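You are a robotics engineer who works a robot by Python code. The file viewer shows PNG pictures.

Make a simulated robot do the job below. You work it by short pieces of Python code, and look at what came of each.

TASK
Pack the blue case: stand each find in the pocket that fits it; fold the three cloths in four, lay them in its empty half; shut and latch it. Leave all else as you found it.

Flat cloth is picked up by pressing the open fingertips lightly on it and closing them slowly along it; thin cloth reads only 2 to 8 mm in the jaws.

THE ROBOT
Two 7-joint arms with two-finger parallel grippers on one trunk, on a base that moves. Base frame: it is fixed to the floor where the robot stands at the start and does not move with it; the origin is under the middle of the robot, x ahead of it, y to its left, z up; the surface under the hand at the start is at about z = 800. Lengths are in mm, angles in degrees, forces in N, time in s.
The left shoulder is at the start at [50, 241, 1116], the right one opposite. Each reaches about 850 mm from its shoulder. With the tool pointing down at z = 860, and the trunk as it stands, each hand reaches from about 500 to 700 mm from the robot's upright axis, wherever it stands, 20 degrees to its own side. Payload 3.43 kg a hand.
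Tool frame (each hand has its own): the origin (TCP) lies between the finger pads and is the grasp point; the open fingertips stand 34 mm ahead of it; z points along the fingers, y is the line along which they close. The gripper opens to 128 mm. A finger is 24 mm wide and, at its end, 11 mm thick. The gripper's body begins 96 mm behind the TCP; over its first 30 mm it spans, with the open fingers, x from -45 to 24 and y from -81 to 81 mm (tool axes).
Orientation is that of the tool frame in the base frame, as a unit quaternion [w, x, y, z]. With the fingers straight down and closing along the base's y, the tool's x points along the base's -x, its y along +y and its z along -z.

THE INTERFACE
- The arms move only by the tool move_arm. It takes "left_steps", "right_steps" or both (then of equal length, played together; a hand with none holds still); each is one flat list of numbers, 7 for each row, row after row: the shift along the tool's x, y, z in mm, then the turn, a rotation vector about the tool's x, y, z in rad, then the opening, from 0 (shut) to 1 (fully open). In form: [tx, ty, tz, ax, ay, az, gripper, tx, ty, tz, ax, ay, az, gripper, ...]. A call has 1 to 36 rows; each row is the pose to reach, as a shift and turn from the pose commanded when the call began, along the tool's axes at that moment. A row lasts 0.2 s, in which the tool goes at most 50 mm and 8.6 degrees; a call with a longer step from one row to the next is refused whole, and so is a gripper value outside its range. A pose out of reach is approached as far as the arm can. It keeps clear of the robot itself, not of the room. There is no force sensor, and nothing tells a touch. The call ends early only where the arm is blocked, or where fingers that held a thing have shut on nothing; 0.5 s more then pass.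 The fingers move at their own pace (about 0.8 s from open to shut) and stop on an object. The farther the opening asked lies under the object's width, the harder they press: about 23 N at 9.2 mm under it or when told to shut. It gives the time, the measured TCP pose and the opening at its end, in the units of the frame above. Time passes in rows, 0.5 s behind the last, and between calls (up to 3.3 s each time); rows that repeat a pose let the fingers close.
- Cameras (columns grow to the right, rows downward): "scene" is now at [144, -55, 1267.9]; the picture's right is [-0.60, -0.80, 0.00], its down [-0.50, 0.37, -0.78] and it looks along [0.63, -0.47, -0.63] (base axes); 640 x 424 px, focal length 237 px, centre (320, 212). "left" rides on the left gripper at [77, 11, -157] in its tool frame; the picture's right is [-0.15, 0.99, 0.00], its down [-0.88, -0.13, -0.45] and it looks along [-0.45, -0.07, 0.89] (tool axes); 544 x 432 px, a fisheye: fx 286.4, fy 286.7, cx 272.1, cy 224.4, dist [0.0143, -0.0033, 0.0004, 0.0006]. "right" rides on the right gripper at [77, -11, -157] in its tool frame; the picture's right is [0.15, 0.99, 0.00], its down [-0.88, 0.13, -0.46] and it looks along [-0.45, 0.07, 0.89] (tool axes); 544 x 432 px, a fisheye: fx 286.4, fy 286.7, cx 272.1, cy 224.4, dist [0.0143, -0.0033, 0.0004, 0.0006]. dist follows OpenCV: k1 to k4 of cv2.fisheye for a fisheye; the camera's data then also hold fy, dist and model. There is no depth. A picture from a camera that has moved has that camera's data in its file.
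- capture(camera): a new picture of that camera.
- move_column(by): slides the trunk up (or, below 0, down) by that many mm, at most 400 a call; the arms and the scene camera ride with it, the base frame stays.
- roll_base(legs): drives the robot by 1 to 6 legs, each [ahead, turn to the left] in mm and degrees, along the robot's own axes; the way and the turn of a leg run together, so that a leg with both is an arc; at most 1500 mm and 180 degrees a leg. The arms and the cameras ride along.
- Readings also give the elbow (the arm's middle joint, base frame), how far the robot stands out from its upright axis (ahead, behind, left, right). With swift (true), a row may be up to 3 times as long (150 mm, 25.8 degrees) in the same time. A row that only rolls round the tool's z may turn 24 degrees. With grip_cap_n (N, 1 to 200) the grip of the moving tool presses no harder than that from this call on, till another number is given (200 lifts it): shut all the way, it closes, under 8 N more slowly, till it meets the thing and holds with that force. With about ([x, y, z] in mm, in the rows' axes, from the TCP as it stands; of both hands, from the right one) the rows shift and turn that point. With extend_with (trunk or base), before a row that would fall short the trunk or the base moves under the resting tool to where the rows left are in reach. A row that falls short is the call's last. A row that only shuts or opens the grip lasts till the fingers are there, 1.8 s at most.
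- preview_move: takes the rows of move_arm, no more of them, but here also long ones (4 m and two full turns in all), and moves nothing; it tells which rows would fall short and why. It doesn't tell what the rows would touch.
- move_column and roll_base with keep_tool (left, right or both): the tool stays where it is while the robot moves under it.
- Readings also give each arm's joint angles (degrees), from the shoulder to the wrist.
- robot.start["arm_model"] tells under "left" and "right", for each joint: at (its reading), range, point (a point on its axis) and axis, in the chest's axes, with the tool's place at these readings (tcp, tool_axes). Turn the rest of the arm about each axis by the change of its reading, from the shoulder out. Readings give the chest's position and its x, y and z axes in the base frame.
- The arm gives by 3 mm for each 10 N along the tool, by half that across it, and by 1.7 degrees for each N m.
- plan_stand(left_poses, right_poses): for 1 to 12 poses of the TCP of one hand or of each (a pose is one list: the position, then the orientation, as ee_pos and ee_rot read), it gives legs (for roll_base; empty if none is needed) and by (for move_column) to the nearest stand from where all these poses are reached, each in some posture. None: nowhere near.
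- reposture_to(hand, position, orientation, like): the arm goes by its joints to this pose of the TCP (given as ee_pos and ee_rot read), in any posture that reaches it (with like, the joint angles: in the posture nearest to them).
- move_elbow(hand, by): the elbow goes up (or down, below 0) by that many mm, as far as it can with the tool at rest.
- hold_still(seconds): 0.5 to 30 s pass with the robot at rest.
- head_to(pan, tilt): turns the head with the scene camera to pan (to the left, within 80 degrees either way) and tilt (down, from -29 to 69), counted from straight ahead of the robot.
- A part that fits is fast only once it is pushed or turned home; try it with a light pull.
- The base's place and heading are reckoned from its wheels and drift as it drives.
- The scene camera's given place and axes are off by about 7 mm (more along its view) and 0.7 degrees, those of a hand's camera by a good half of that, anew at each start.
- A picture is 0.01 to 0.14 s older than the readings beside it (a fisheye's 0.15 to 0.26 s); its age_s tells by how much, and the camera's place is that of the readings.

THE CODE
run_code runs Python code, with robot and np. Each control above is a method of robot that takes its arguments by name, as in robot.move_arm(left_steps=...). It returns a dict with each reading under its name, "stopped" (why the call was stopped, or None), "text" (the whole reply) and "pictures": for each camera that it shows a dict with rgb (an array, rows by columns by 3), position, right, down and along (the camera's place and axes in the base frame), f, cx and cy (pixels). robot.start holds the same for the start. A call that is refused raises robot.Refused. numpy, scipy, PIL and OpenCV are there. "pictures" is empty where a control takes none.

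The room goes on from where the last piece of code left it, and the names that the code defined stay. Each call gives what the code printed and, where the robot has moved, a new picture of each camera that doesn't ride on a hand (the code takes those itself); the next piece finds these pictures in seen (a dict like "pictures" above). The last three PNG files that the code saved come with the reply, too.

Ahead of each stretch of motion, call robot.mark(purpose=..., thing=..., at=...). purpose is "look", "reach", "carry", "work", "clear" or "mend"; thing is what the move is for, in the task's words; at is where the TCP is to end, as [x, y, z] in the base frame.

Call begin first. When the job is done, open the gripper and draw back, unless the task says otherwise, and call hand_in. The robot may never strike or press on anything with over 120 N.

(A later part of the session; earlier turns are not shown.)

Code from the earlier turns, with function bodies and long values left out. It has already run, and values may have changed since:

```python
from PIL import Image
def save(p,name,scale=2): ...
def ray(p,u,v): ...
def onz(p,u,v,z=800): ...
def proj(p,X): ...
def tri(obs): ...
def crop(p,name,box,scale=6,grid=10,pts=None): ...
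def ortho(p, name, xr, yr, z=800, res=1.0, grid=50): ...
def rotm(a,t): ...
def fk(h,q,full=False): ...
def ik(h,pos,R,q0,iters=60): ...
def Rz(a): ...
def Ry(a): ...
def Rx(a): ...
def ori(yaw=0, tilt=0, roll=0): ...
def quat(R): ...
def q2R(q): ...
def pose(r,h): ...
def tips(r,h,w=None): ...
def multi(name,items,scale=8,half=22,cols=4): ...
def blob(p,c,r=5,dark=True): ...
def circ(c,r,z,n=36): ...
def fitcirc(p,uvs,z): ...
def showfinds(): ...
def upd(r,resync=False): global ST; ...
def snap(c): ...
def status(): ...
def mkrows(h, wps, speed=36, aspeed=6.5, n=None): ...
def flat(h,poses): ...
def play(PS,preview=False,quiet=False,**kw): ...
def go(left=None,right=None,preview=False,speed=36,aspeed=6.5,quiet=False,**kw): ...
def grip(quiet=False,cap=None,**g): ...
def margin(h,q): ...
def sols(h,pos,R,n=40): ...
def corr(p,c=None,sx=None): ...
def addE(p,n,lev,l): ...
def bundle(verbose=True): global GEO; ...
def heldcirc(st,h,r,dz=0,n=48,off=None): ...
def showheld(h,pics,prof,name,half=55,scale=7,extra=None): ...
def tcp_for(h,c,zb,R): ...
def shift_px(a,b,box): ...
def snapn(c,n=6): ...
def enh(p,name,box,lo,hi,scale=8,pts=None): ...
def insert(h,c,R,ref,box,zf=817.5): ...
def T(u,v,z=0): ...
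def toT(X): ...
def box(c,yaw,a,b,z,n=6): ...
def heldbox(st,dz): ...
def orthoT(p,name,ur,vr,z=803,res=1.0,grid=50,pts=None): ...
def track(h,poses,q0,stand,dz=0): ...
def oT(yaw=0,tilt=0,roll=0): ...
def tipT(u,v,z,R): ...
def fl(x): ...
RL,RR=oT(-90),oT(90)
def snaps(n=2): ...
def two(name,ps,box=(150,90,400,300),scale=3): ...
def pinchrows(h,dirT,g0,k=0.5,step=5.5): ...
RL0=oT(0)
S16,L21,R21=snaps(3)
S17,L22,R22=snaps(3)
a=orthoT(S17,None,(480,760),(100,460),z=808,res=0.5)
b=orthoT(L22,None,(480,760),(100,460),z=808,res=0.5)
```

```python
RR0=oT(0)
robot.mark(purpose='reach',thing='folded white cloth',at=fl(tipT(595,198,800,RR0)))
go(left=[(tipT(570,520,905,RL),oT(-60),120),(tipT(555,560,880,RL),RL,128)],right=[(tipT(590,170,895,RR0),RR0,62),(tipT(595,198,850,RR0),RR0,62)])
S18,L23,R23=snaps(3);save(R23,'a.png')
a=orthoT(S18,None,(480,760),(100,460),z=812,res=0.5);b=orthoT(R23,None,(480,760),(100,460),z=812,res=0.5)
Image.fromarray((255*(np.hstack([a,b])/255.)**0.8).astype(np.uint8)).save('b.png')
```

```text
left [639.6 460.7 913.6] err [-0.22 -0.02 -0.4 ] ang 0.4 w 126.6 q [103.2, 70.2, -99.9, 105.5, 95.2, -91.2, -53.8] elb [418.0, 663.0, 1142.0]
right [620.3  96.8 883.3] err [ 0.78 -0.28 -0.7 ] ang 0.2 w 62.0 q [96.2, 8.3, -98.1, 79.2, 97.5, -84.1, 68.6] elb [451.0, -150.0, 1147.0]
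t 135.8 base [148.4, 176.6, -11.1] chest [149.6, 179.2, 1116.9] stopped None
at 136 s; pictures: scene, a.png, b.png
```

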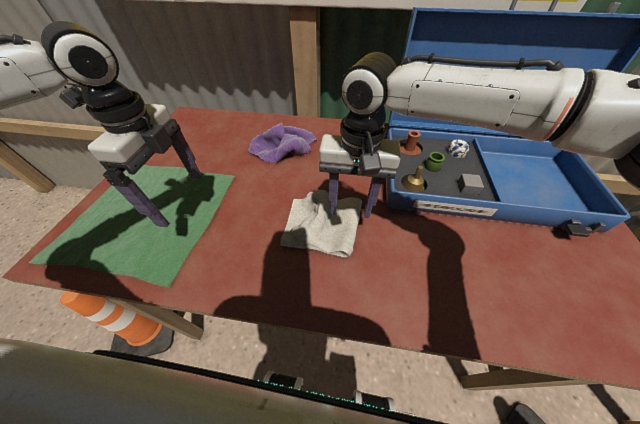

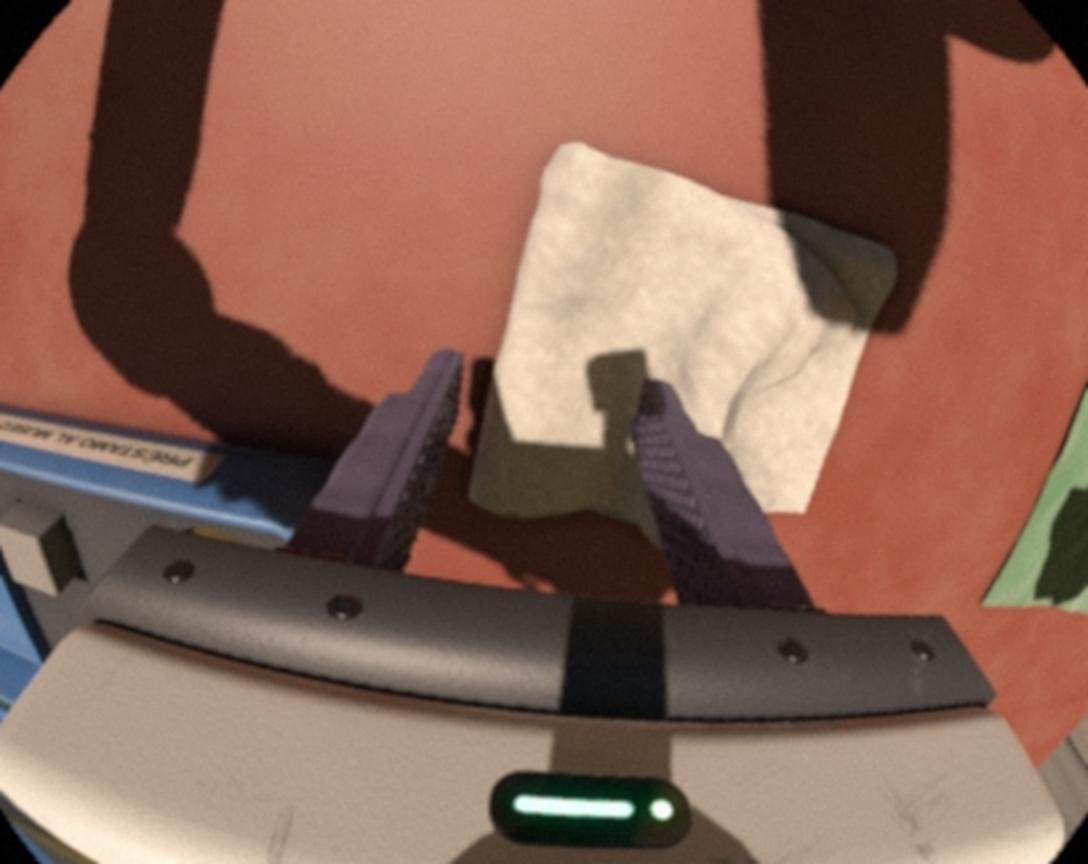

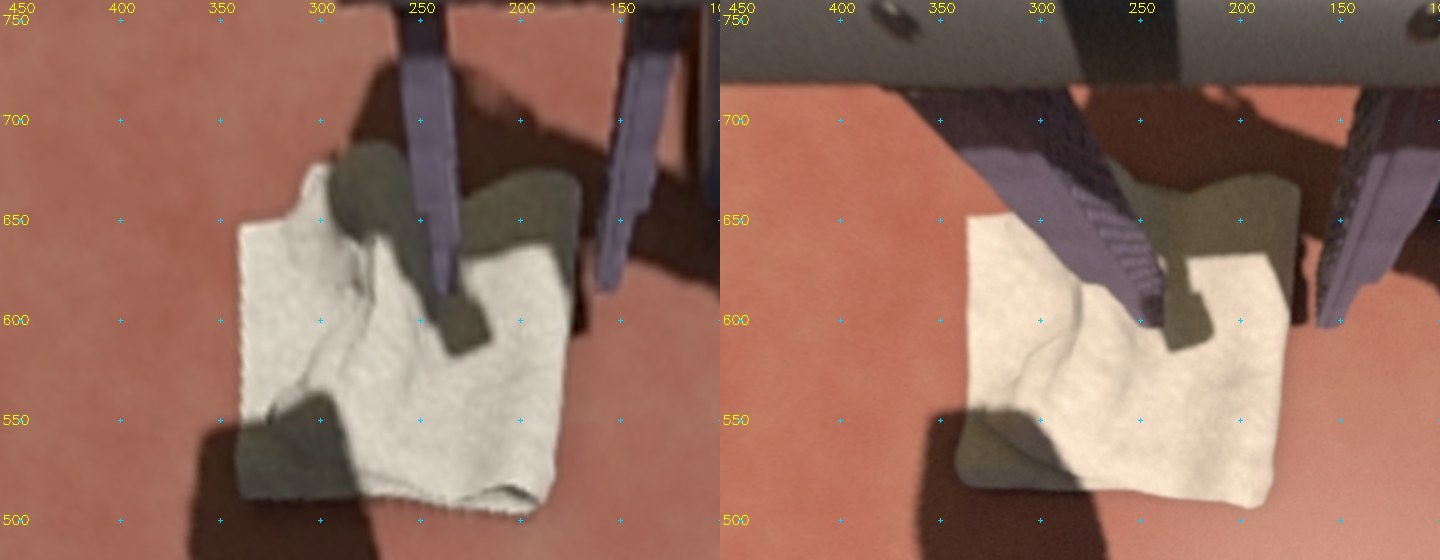

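```python
Rk=oT(-4)
go(right=[(tipT(593,202,825,Rk),Rk,60,15),(tipT(593,202,799.5,Rk),Rk,60,7)])
robot.mark(purpose='carry',thing='folded white cloth to the case',at=fl(tipT(790,-260,818,oT(-90,0,25))))
play({'right':pinchrows('right',(0.07,1),60,step=7)})
R24=snapn('right',2)
go(right=[(tipT(594,232,830,Rk),Rk,0,12),(tipT(592,250,885,Rk),Rk,0,18)])
S18,L23,R23=snaps(2);two('a.png',[R24,R23],box=(170,70,440,300),scale=3);crop(S18,'c.png',(240,140,400,280),scale=7,grid=20)
```

```text
left [639.3 460.5 914. ] err [-0.52 -0.22  0.  ] ang 0.3 w 126.6 q [103.2, 70.1, -99.9, 105.5, 95.1, -91.3, -53.5] elb [418.0, 663.0, 1142.0]
right [619.1 100.7 836.3] err [ 0.89 -0.66  2.8 ] ang 0.5 w 58.6 q [91.4, 7.5, -100.3, 78.6, 93.6, -80.1, 73.2] elb [453.0, -146.0, 1121.0]
t 137.5 base [148.4, 176.6, -11.1] chest [149.1, 179.0, 1117.0] stopped None
left [639.3 460.5 914.1] err [-0.52 -0.22  0.1 ] ang 0.3 w 126.6 q [103.2, 70.1, -99.9, 105.5, 95.2, -91.4, -53.5] elb [418.0, 663.0, 1141.0]
right [625.8 127.2 836.5] err [ 1.04 -1.45  3.  ] ang 0.2 w 8.0 q [91.6, 2.2, -100.8, 73.4, 94.6, -80.2, 73.3] elb [459.0, -118.0, 1122.0]
t 139.8 base [148.4, 176.6, -11.1] chest [149.2, 179.0, 1116.5] stopped None
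left [639.7 460.6 913.8] err [-0.12 -0.12 -0.2 ] ang 0.3 w 126.6 q [103.2, 70.1, -99.9, 105.5, 95.2, -91.4, -53.5] elb [418.0, 663.0, 1141.0]
right [625.9 148.3 918.9] err [ 0.76 -0.56 -0.1 ] ang 0.2 w 3.2 q [99.1, -0.8, -95.6, 70.7, 100.4, -87.6, 73.4] elb [458.0, -101.0, 1163.0]
t 141.5 base [148.4, 176.6, -11.1] chest [149.7, 179.1, 1116.3] stopped None
at 141 s; pictures: scene, a.png, c.png
```

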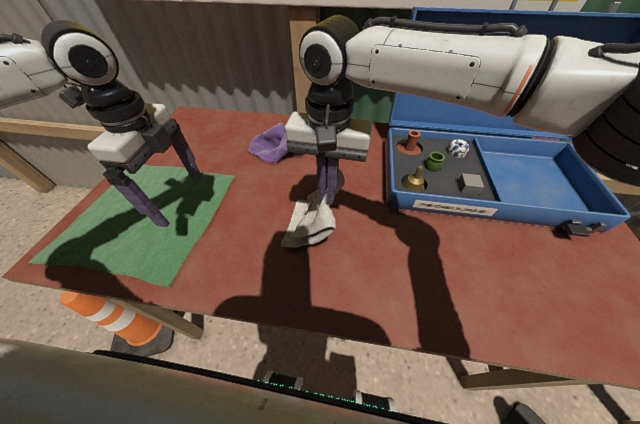

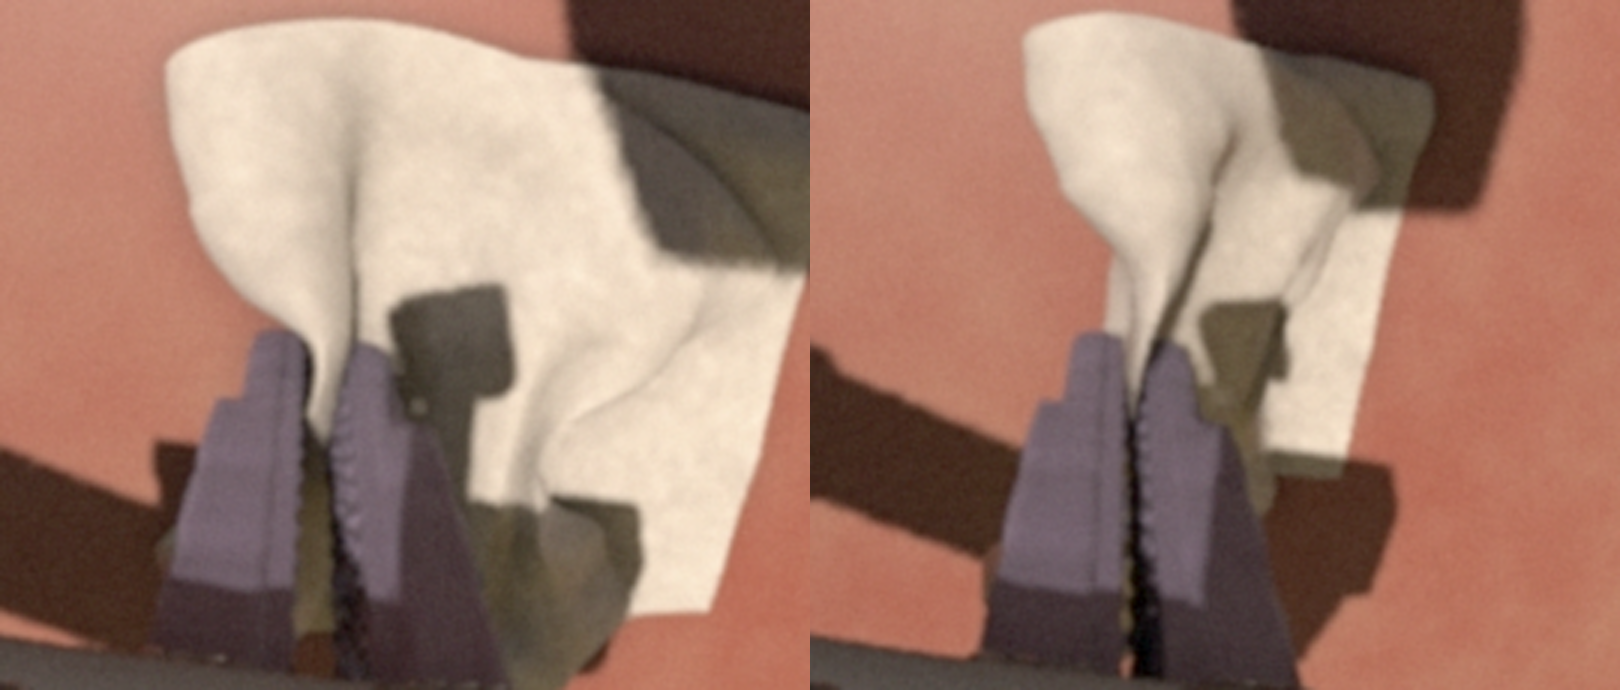

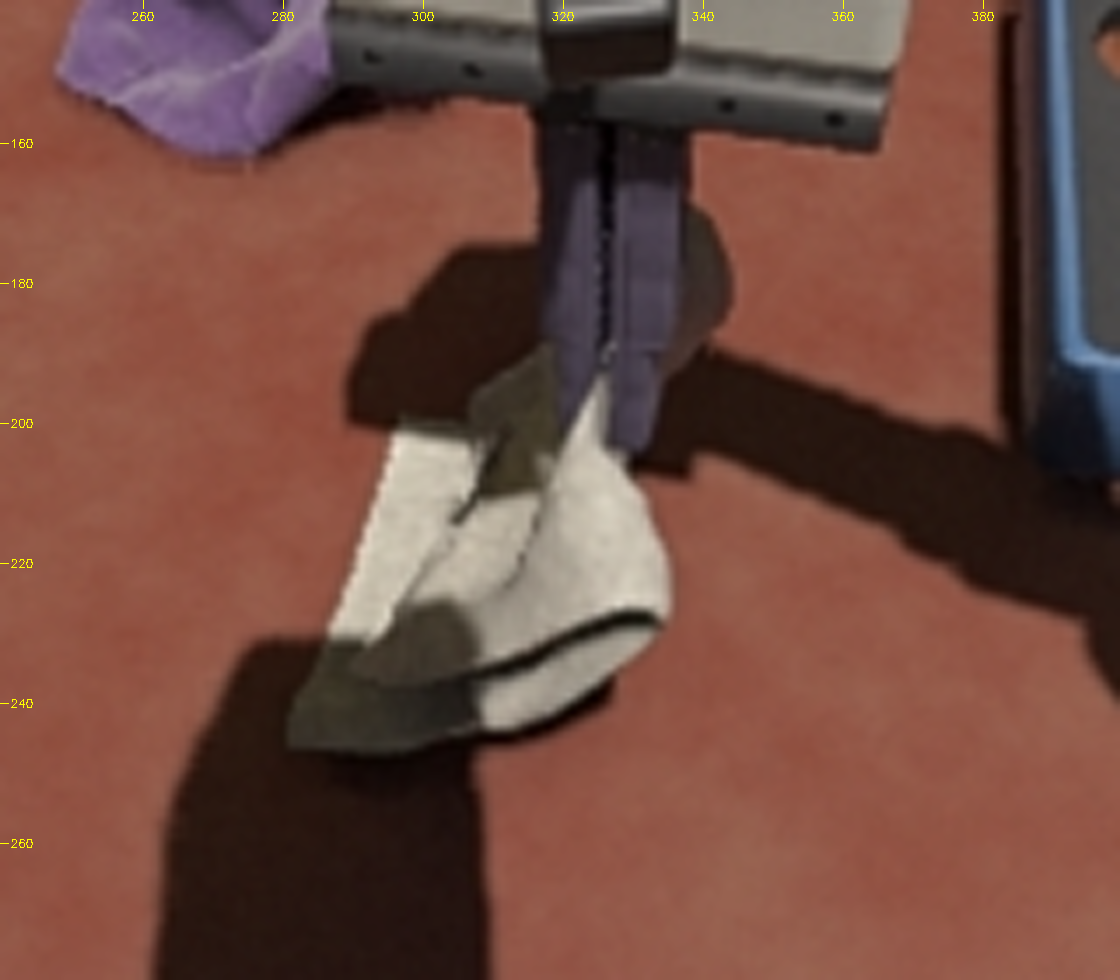

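```python
Rc=oT(-90,0,38);print(toT(Rc[:,2]),toT(Rc[:,1]))
W1=[(tipT(590,250,965,Rk),Rk,0,22),(tipT(600,120,1030,oT(-35,0,8)),oT(-35,0,8),0,28)]
W2=[(tipT(720,-130,1040,oT(-80,0,28)),oT(-80,0,28),0,28),(tipT(835,-260,1000,Rc),Rc,0,25)]
W3=[(tipT(835,-260,920,Rc),Rc,0),(tipT(790,-260,818,oT(-90,0,25)),oT(-90,0,25),0)]
go(right=W1+W2+W3,preview=True)
go(right=W1)
S18,L23,R23=snaps(2);save(R23,'a.png');crop(S18,'c.png',(300,60,500,260),scale=5,grid=20)
```

```text
[ 0.62 -0.   -0.79] [ 0.79 -0.    0.62]
31 rows; every row is in reach
left [639.7 460.7 913.7] err [-0.12 -0.02 -0.3 ] ang 0.3 w 126.6 q [103.3, 70.1, -99.9, 105.5, 95.2, -91.5, -53.6] elb [418.0, 663.0, 1141.0]
right [ 609.3   15.7 1063.8] err [ 1.04 -0.25  0.13] ang 0.4 w 3.2 q [112.2, 24.7, -88.0, 85.6, 108.8, -94.8, 96.8] elb [395.0, -227.0, 1226.0]
t 143.8 base [148.4, 176.6, -11.1] chest [149.7, 179.2, 1115.8] stopped None
at 144 s; pictures: scene, a.png, c.png
```

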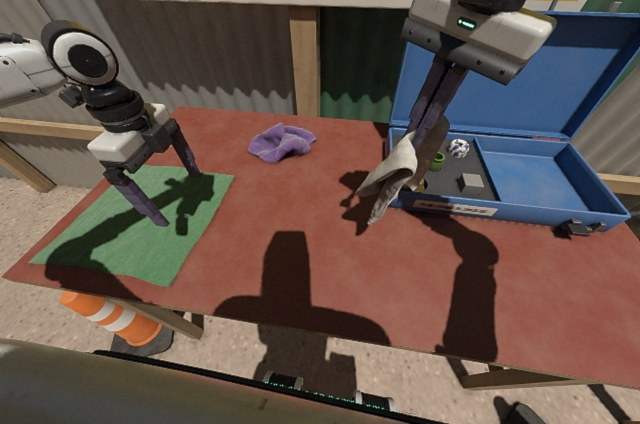

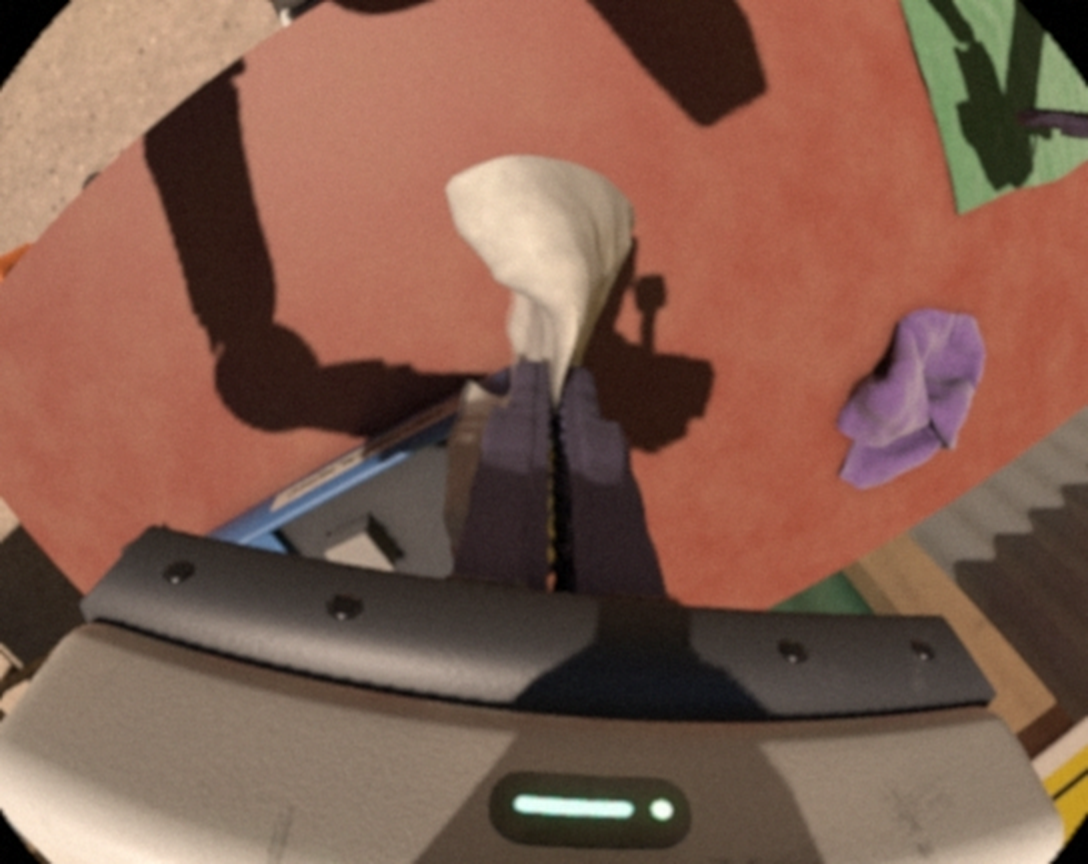

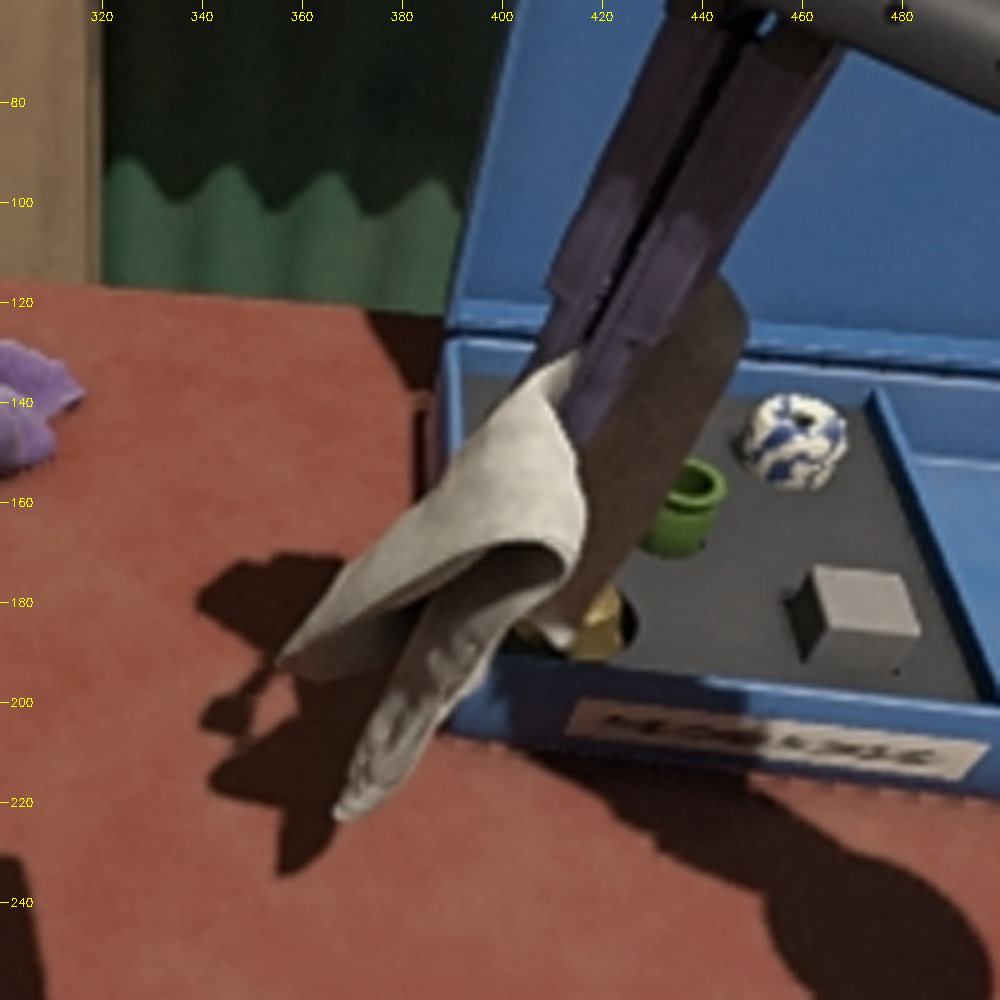

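```python
go(right=[(tipT(650,-90,1050,oT(-72,0,24)),oT(-72,0,24),0,28),(tipT(790,-245,1025,Rc),Rc,0,25),(tipT(835,-260,975,Rc),Rc,0,18)])
r=robot.head_to(pan=-25,tilt=45);upd(r)
S18,L23,R23=snaps(2);save(R23,'a.png');save(S18,'b.png',2.5)
```

```text
left [639.7 460.5 913.6] err [-0.12 -0.22 -0.4 ] ang 0.3 w 126.6 q [103.2, 70.1, -100.0, 105.5, 95.1, -91.3, -53.5] elb [418.0, 662.9, 1142.0]
right [ 761.7 -391.5 1000.9] err [ 1.71 -0.71 -0.89] ang 0.1 w 3.2 q [98.8, 49.0, -92.1, 55.6, 88.4, -59.2, 96.2] elb [323.0, -325.0, 1150.0]
t 149.3 base [148.4, 176.6, -11.1] chest [149.8, 179.1, 1117.0] stopped None
at 151 s; pictures: scene, a.png, b.png
```

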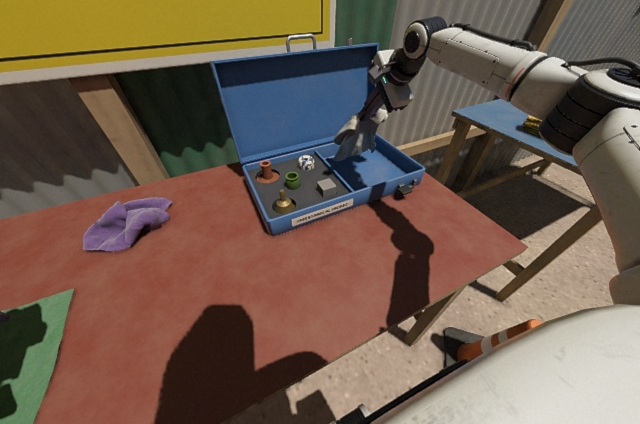

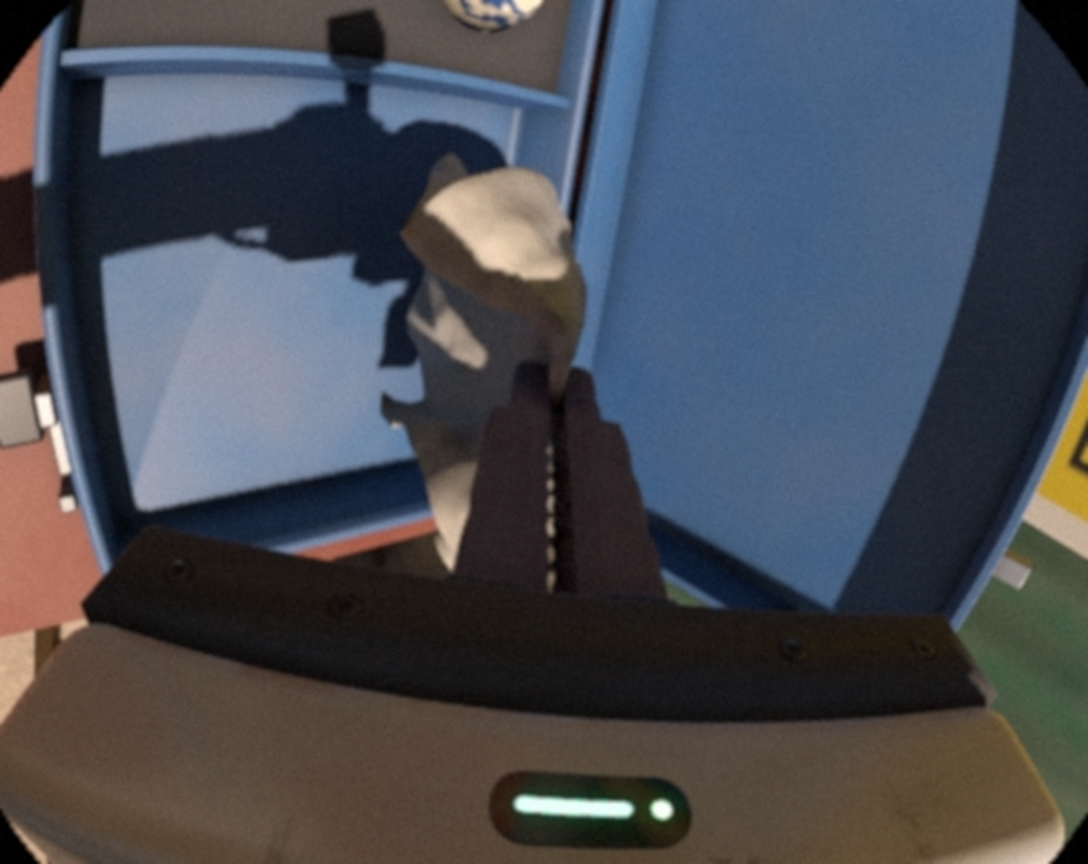

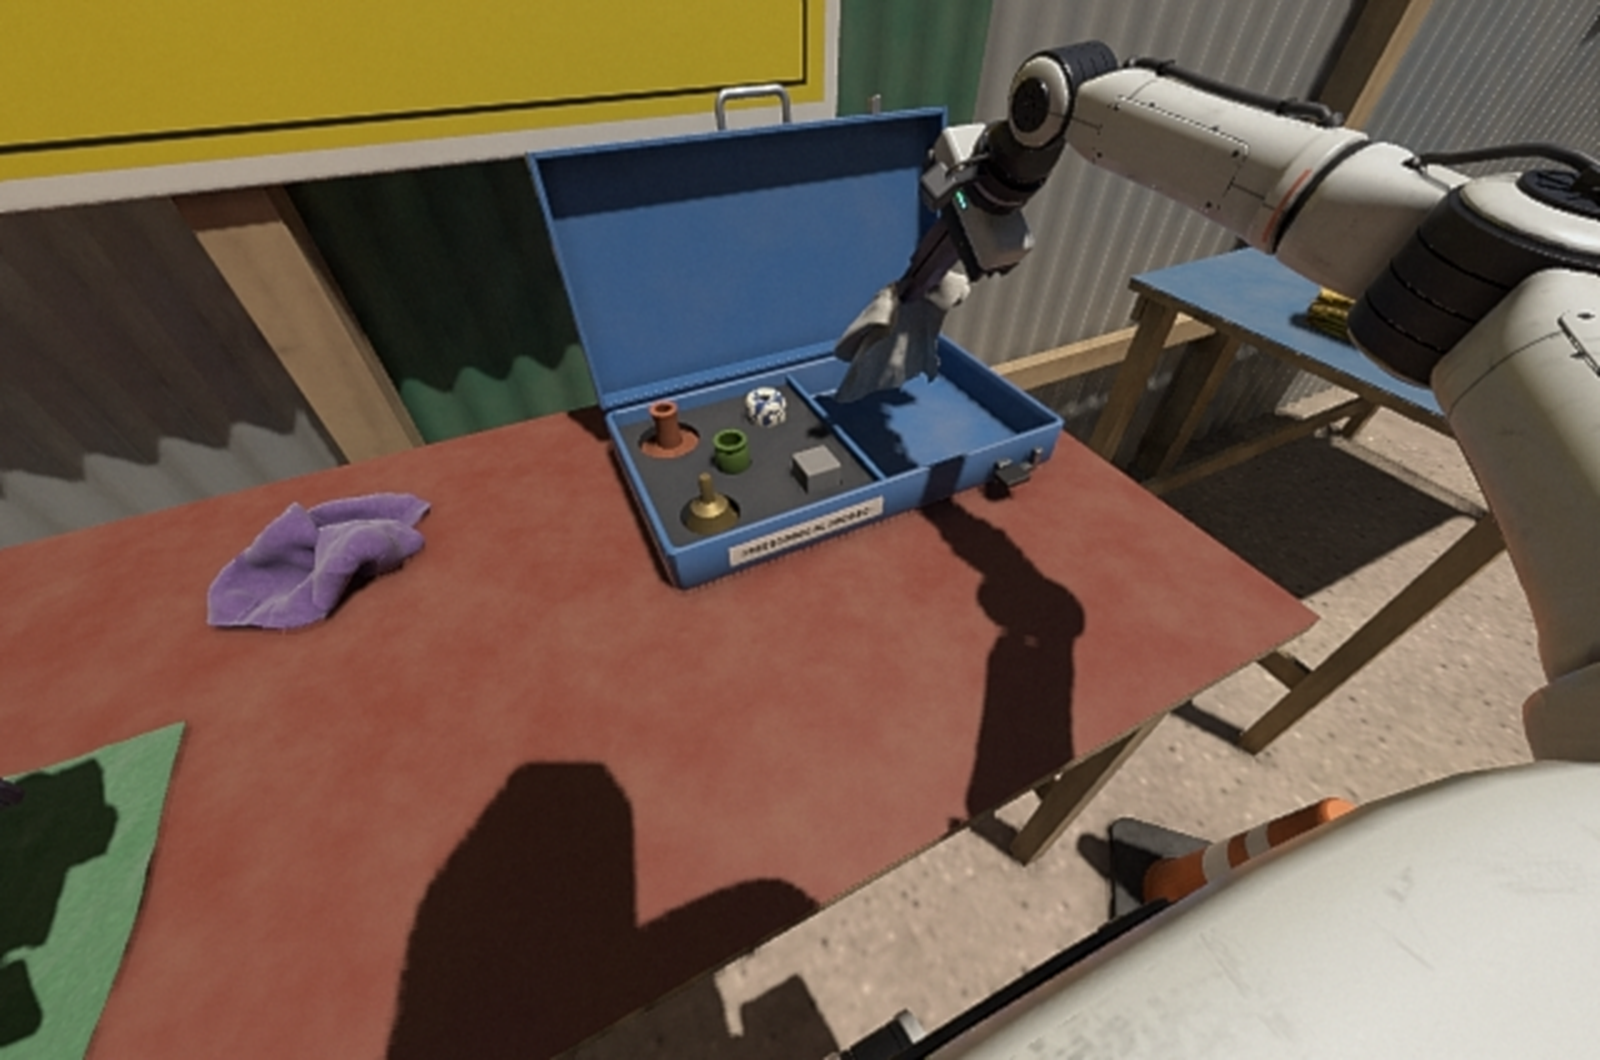

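```python
crop(S18,'a.png',(320,90,430,200),scale=9)
q=dict(R23);q['rgb']=(255*(R23['f32']/255)**0.7).astype(np.uint8);crop(q,'b.png',(170,60,320,300),scale=5)
for a,b in[((334.5,160.5),(226,77)),((373,151.5),(191.5,203))]:
    X,e=tri([(corr(S18),*a),(corr(R23),*b)]);print(toT(X),e)
orthoT(R23,'c.png',(620,1000),(-430,-80),z=806,res=0.45)
```

```text
[ 861.81 -181.67  833.78] [4.1, 4.1]
[ 829.18 -316.47  847.17] [0.4, 0.4]
at 151 s; pictures: a.png, b.png, c.png
```

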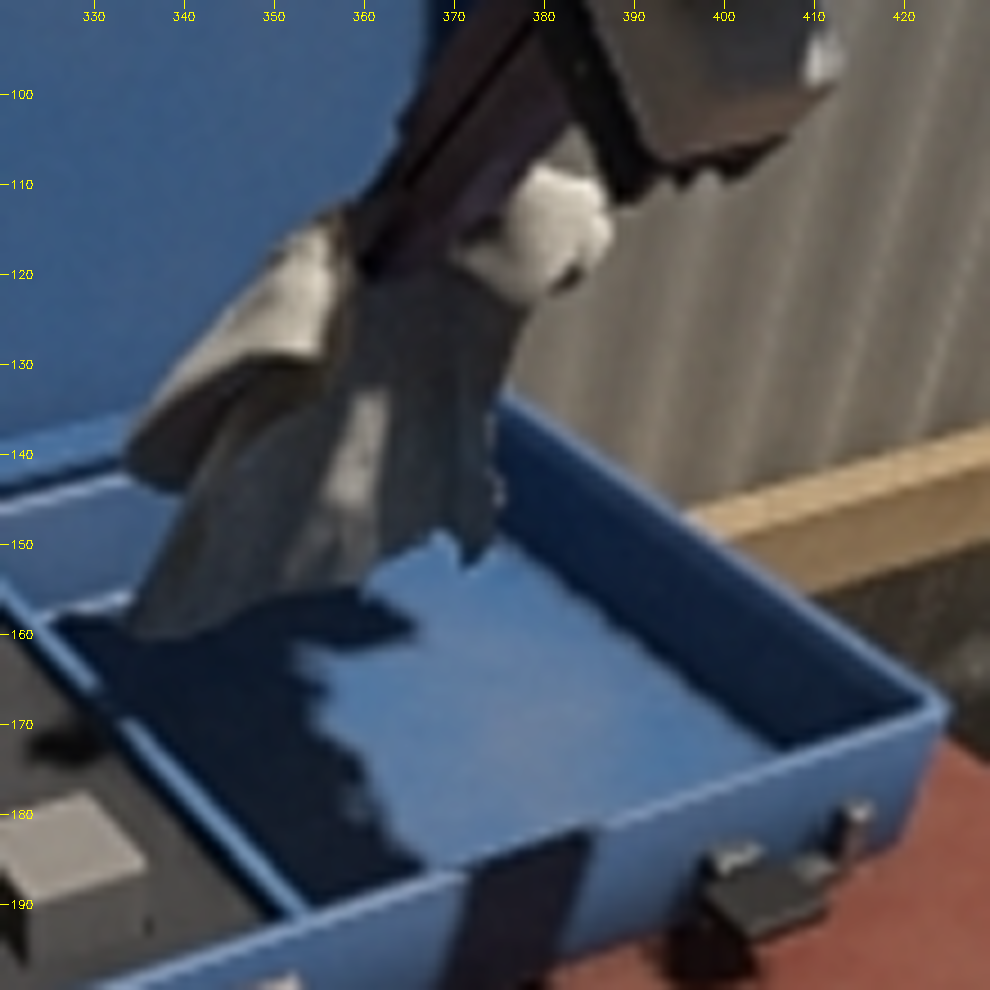

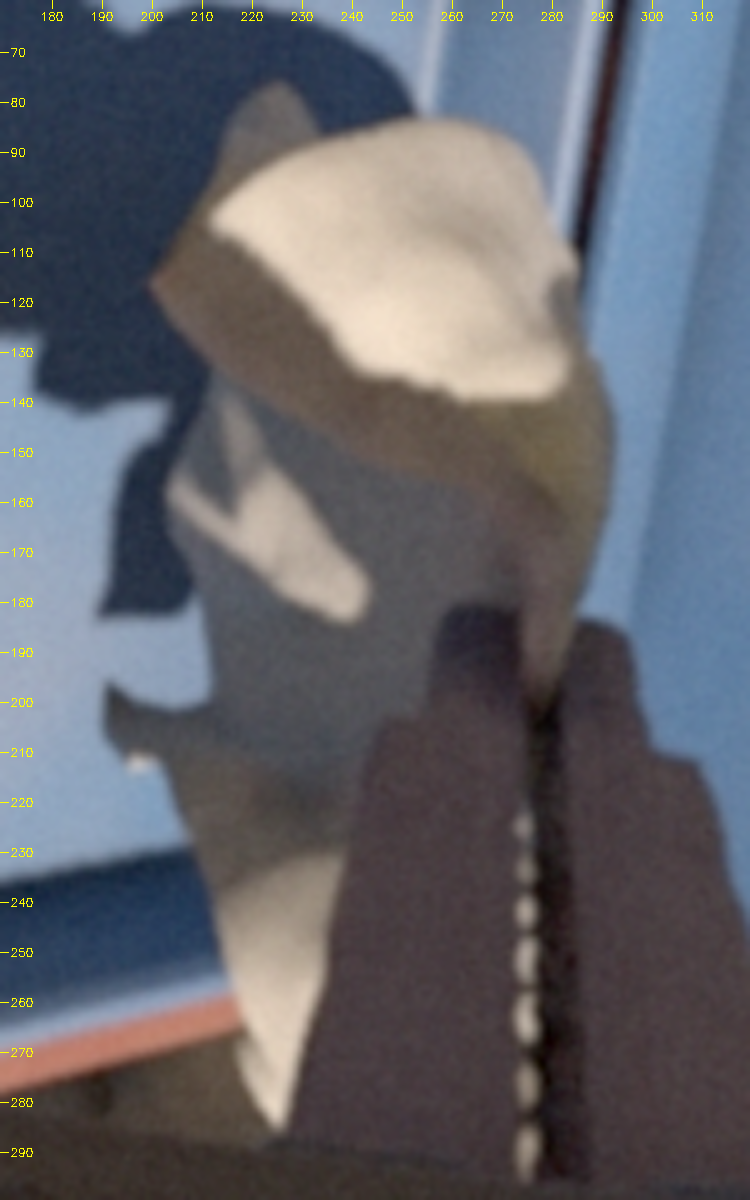

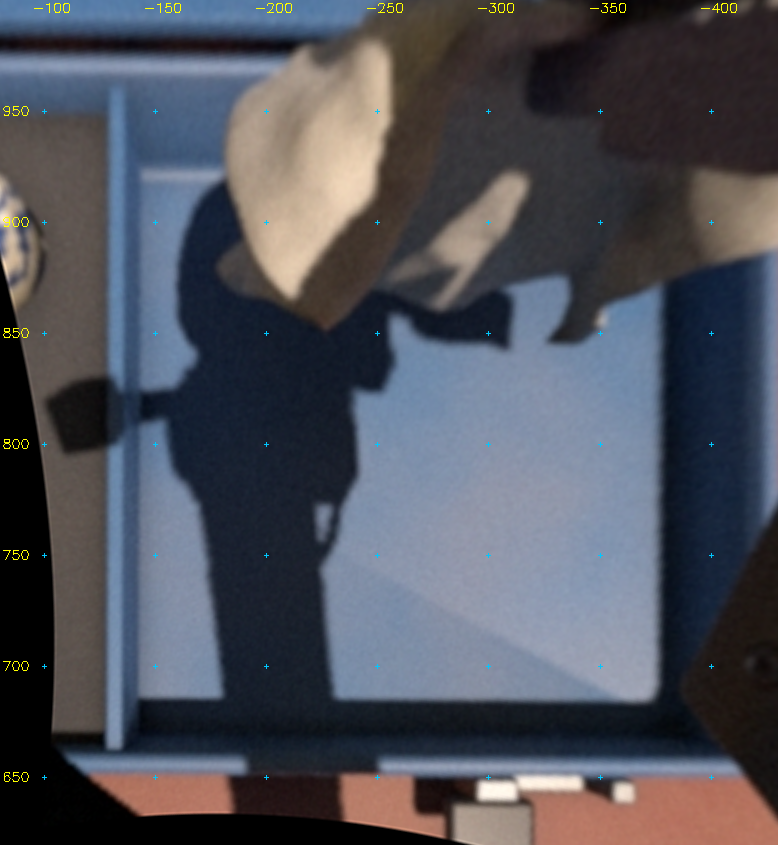

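```python
status()
Ra=oT(-90,0,42);Rb=oT(-90,0,34);Re=oT(-90,0,20)
W4=[(tipT(880,-264,968,Ra),Ra,0,14),(tipT(855,-264,935,Ra),Ra,0,12),(tipT(810,-264,890,Rb),Rb,0,12),(tipT(778,-264,845,oT(-90,0,26)),oT(-90,0,26),0,12)]
go(right=W4+[(tipT(768,-264,815,Re),Re,0,8)],preview=True)
```

```text
left [639.6 460.6 913.8] err [-0.22 -0.12 -0.2 ] ang 0.3 w 126.6 q [103.2, 70.1, -99.9, 105.5, 95.1, -91.3, -53.5] elb [418.0, 662.9, 1142.0]
right [ 761.3 -391.4 1001.5] err [ 1.31 -0.61 -0.29] ang 0.1 w 3.2 q [98.9, 49.0, -92.2, 55.7, 88.3, -59.3, 96.3] elb [323.0, -325.0, 1150.0]
t 150.8 base [148.4, 176.6, -11.1] chest [149.7, 179.1, 1117.0] stopped None
20 rows; every row is in reach
at 151 s; pictures: scene
```

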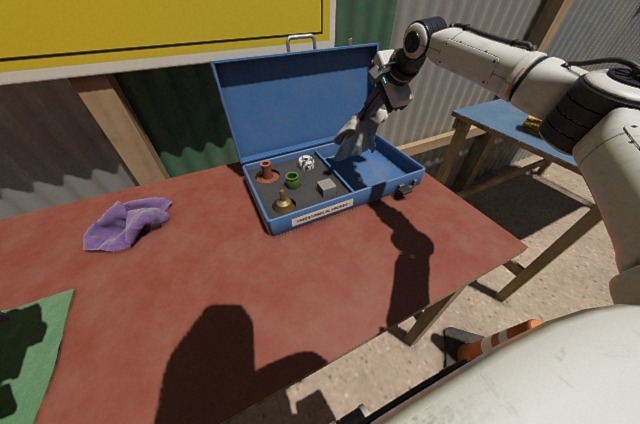

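```python
robot.mark(purpose='carry',thing='folded white cloth into the case',at=fl(tipT(768,-264,815,Re)))
go(right=W4)
S18,L23,R23=snaps(3);q=dict(R23);q['rgb']=(255*(R23['f32']/255)**0.7).astype(np.uint8);save(q,'a.png');crop(S18,'b.png',(310,110,430,210),scale=9)
```

```text
left [639.7 460.6 913.7] err [-0.12 -0.12 -0.3 ] ang 0.3 w 126.6 q [103.3, 70.1, -99.9, 105.5, 95.2, -91.4, -53.5] elb [418.0, 663.0, 1141.0]
right [ 710.1 -386.3  875.2] err [ 1.04  0.03 -0.36] ang 0.4 w 3.2 q [89.4, 52.0, -94.8, 60.2, 88.9, -59.7, 97.5] elb [311.0, -334.0, 1112.0]
t 154.3 base [148.4, 176.6, -11.1] chest [149.7, 179.1, 1115.9] stopped None
at 154 s; pictures: scene, a.png, b.png
```

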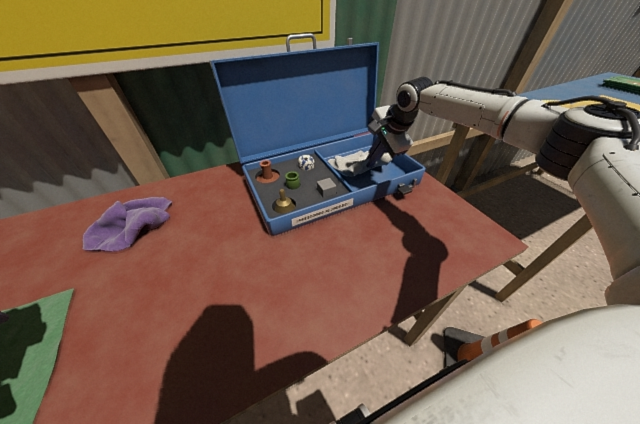

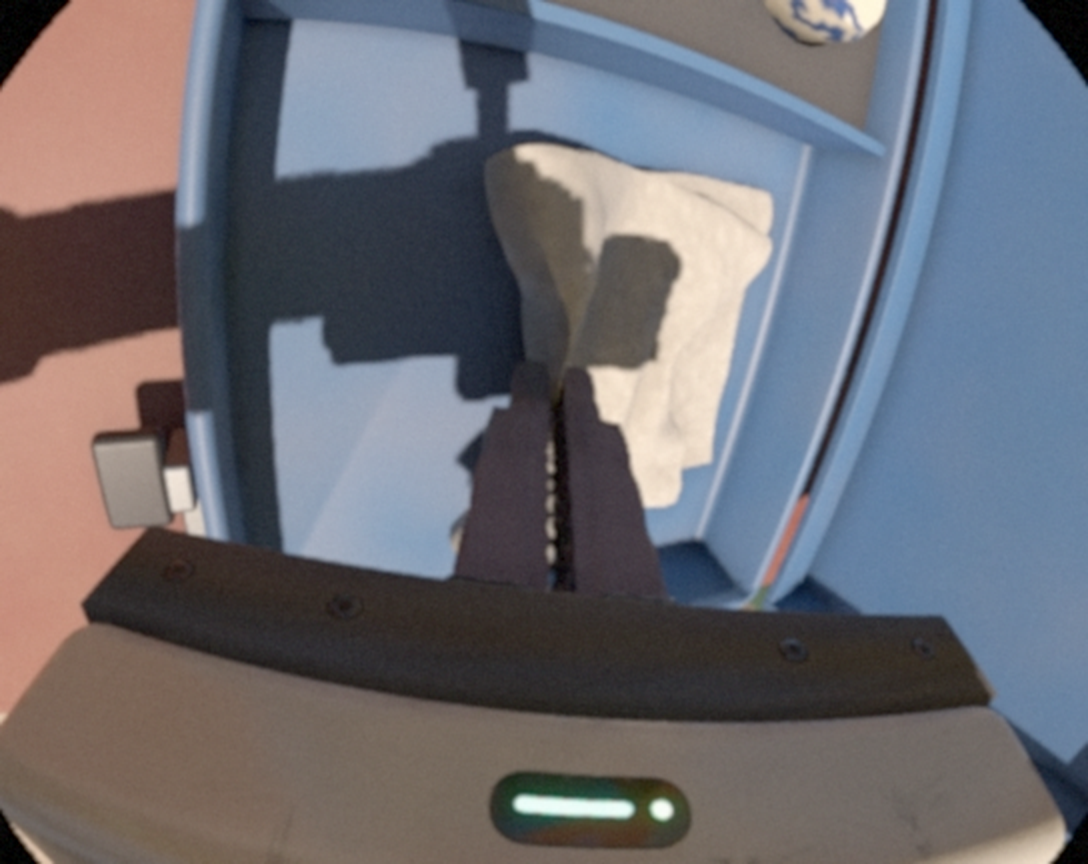

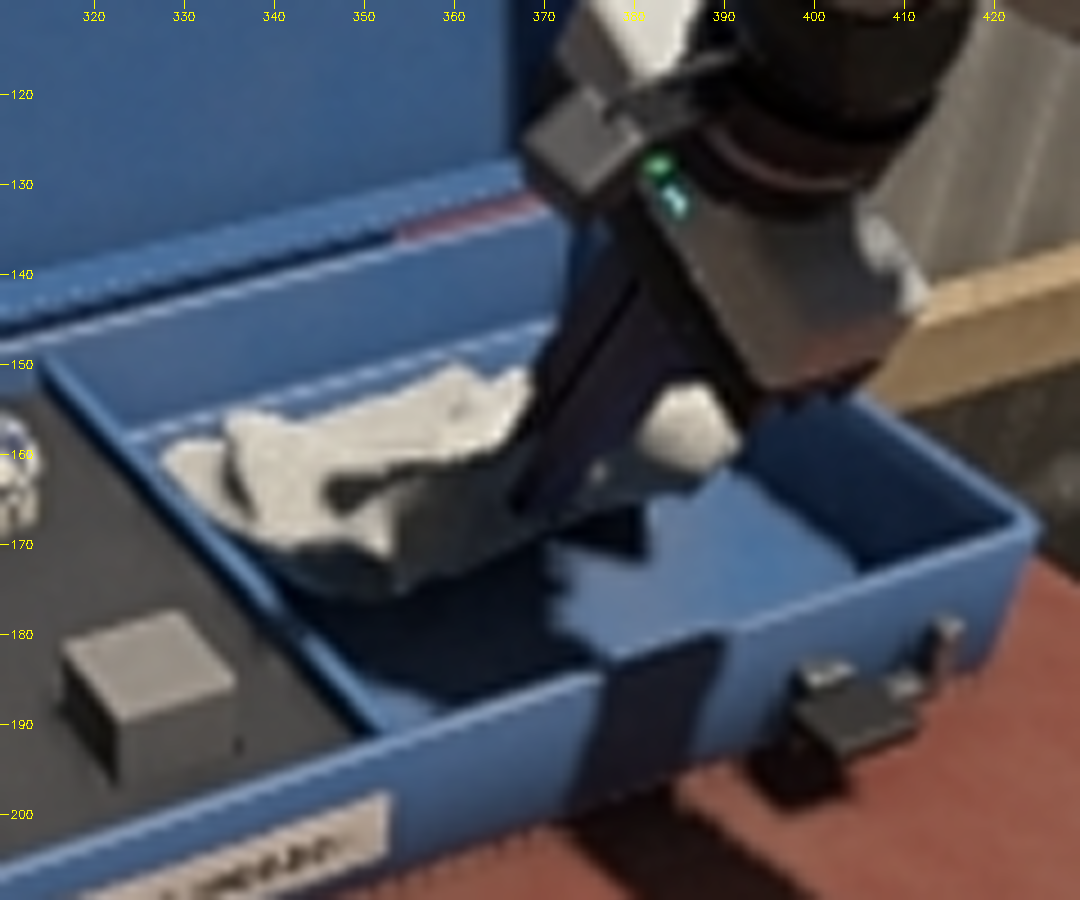

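```python
go(right=[(tipT(766,-264,817,Re),Re,0,9)],quiet=True)
robot.mark(purpose='clear',thing='folded white cloth',at=fl(tipT(700,-250,960,Re)))
go(right=[(tipT(754,-264,820,Re),Re,24,5),(tipT(742,-264,826,Re),Re,48,7),(tipT(728,-264,885,Re),Re,52,16),(tipT(715,-250,950,oT(-75,0,20)),oT(-75,0,20),50,25)])
S19,L24,R25=snaps(3);q=dict(R25);q['rgb']=(255*(R25['f32']/255)**0.7).astype(np.uint8);orthoT(q,'a.png',(640,980),(-420,-100),z=812,res=0.4);crop(S19,'b.png',(310,110,430,210),scale=9)
```

```text
left [639.6 460.6 913.8] err [-0.22 -0.12 -0.2 ] ang 0.3 w 126.6 q [103.2, 70.1, -99.9, 105.5, 95.1, -91.3, -53.5] elb [418.0, 663.0, 1142.0]
right [ 653.1 -365.7  981.8] err [ 0.74 -0.01 -0.15] ang 0.3 w 49.0 q [101.8, 58.5, -92.3, 68.6, 95.1, -79.5, 83.6] elb [277.0, -350.0, 1153.0]
t 158.5 base [148.4, 176.6, -11.1] chest [149.6, 179.1, 1117.1] stopped None
at 159 s; pictures: scene, a.png, b.png
```

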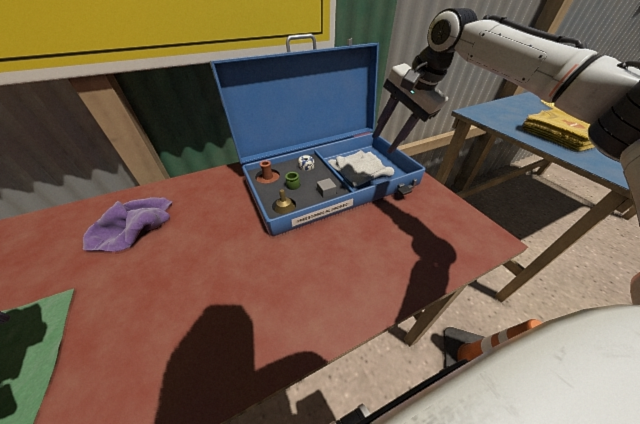

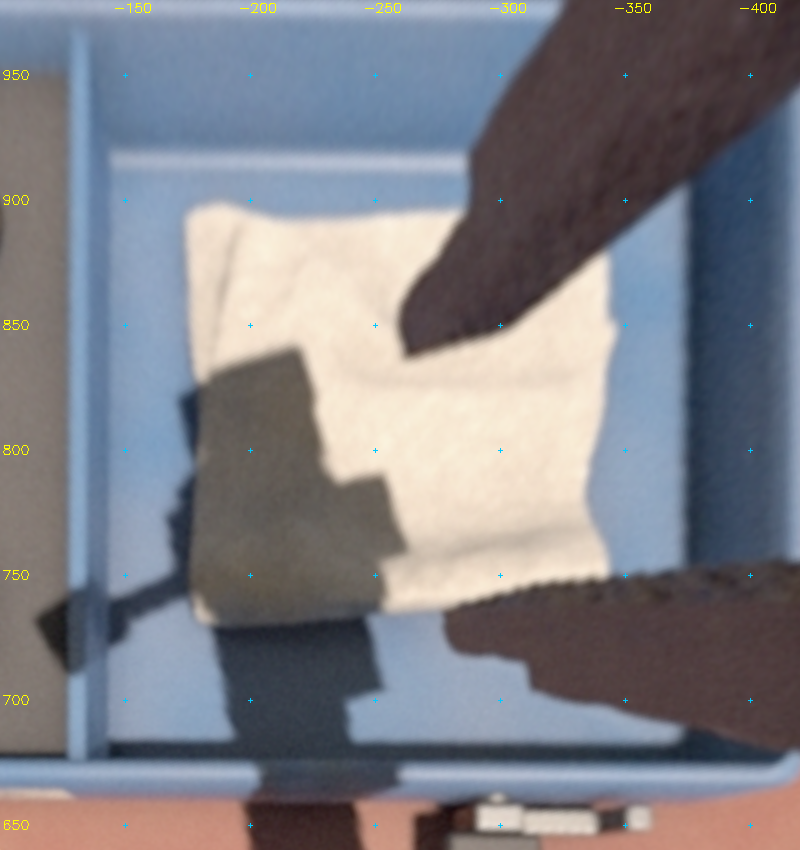

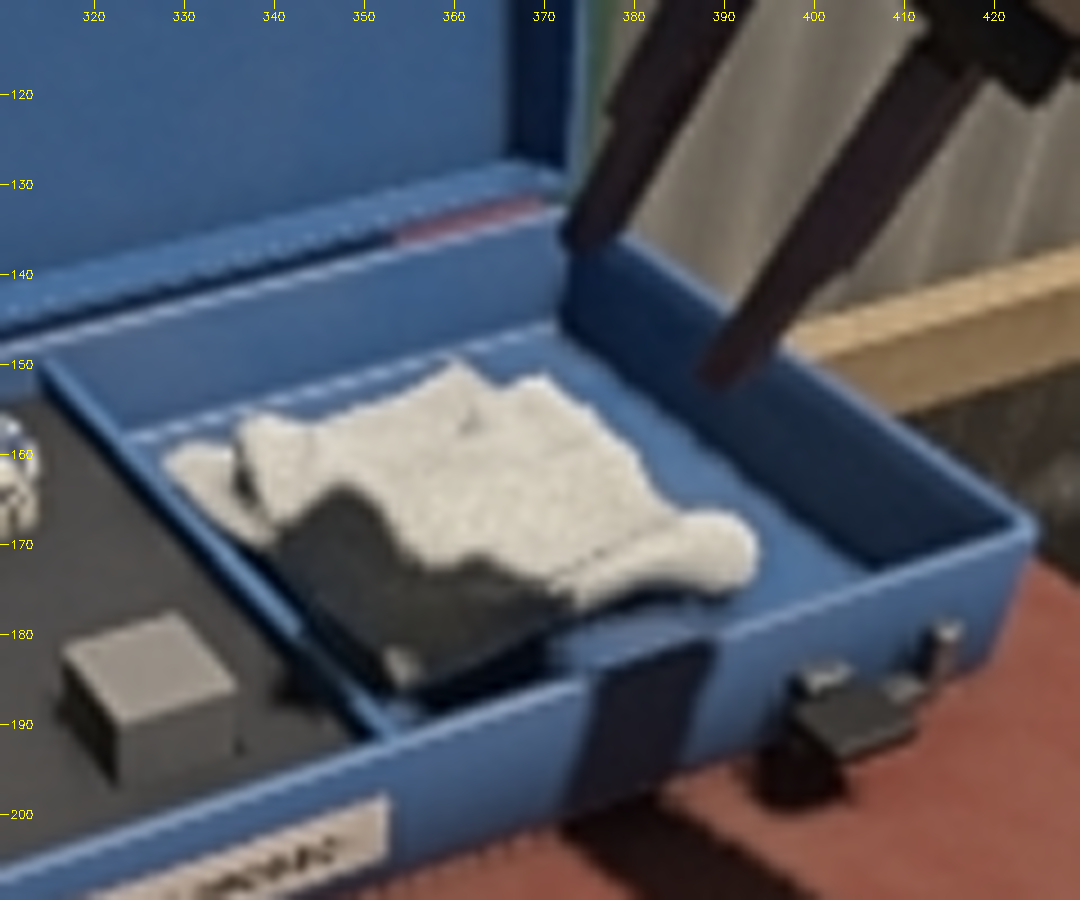

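```python
status()
r=robot.head_to(pan=10,tilt=52);upd(r)
robot.mark(purpose='reach',thing='green cloth',at=fl(tipT(553,550,800,RL)))
go(left=[(tipT(553,551,820,RL),RL,128,18),(tipT(553,550,800,RL),RL,128,6)],right=[(tipT(620,-170,970,oT(-20,0,5)),oT(-20,0,5),48),(tipT(500,-20,940,oT(45)),oT(45),46)])
robot.mark(purpose='carry',thing='green cloth, slid within reach of both hands',at=fl(tipT(553,195,800,RL)))
go(left=[(tipT(553,430,800,RL),RL,128,16)])
S20,L25,R26=snaps(2);orthoT(S20,'a.png',(340,800),(100,900),res=0.6)
```

```text
left [639.6 460.6 913.8] err [-0.22 -0.12 -0.2 ] ang 0.3 w 126.6 q [103.2, 70.1, -99.9, 105.5, 95.1, -91.3, -53.5] elb [418.0, 663.0, 1142.0]
right [ 653.1 -365.7  981.8] err [ 0.74 -0.01 -0.15] ang 0.3 w 49.0 q [101.8, 58.5, -92.3, 68.6, 95.1, -79.5, 83.6] elb [277.0, -350.0, 1153.0]
t 158.5 base [148.4, 176.6, -11.1] chest [149.6, 179.1, 1117.1] stopped None
left [636.2 451.5 835.3] err [0.01 0.31 1.3 ] ang 0.2 w 126.4 q [93.9, 69.1, -103.2, 106.4, 88.8, -80.4, -51.3] elb [425.0, 659.0, 1121.0]
right [ 489.9 -102.7  973.4] err [ 0.06 -0.45 -0.6 ] ang 0.2 w 46.0 q [103.9, 52.4, -88.4, 117.1, 103.6, -97.3, 19.2] elb [304.0, -334.0, 1167.0]
t 164.2 base [148.4, 176.6, -11.1] chest [149.4, 178.9, 1117.0] stopped None
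left [616.1 333.  835.3] err [-0.29  0.17  1.3 ] ang 0.2 w 126.6 q [93.3, 53.0, -102.6, 110.3, 88.4, -80.0, -31.5] elb [488.0, 600.0, 1124.0]
right [ 490.2 -102.5  973.6] err [ 0.36 -0.25 -0.4 ] ang 0.3 w 46.0 q [104.0, 52.3, -88.4, 117.1, 103.6, -97.5, 19.3] elb [304.0, -334.0, 1167.0]
t 166.2 base [148.4, 176.6, -11.1] chest [149.5, 179.0, 1116.6] stopped None
at 166 s; pictures: scene, a.png
```

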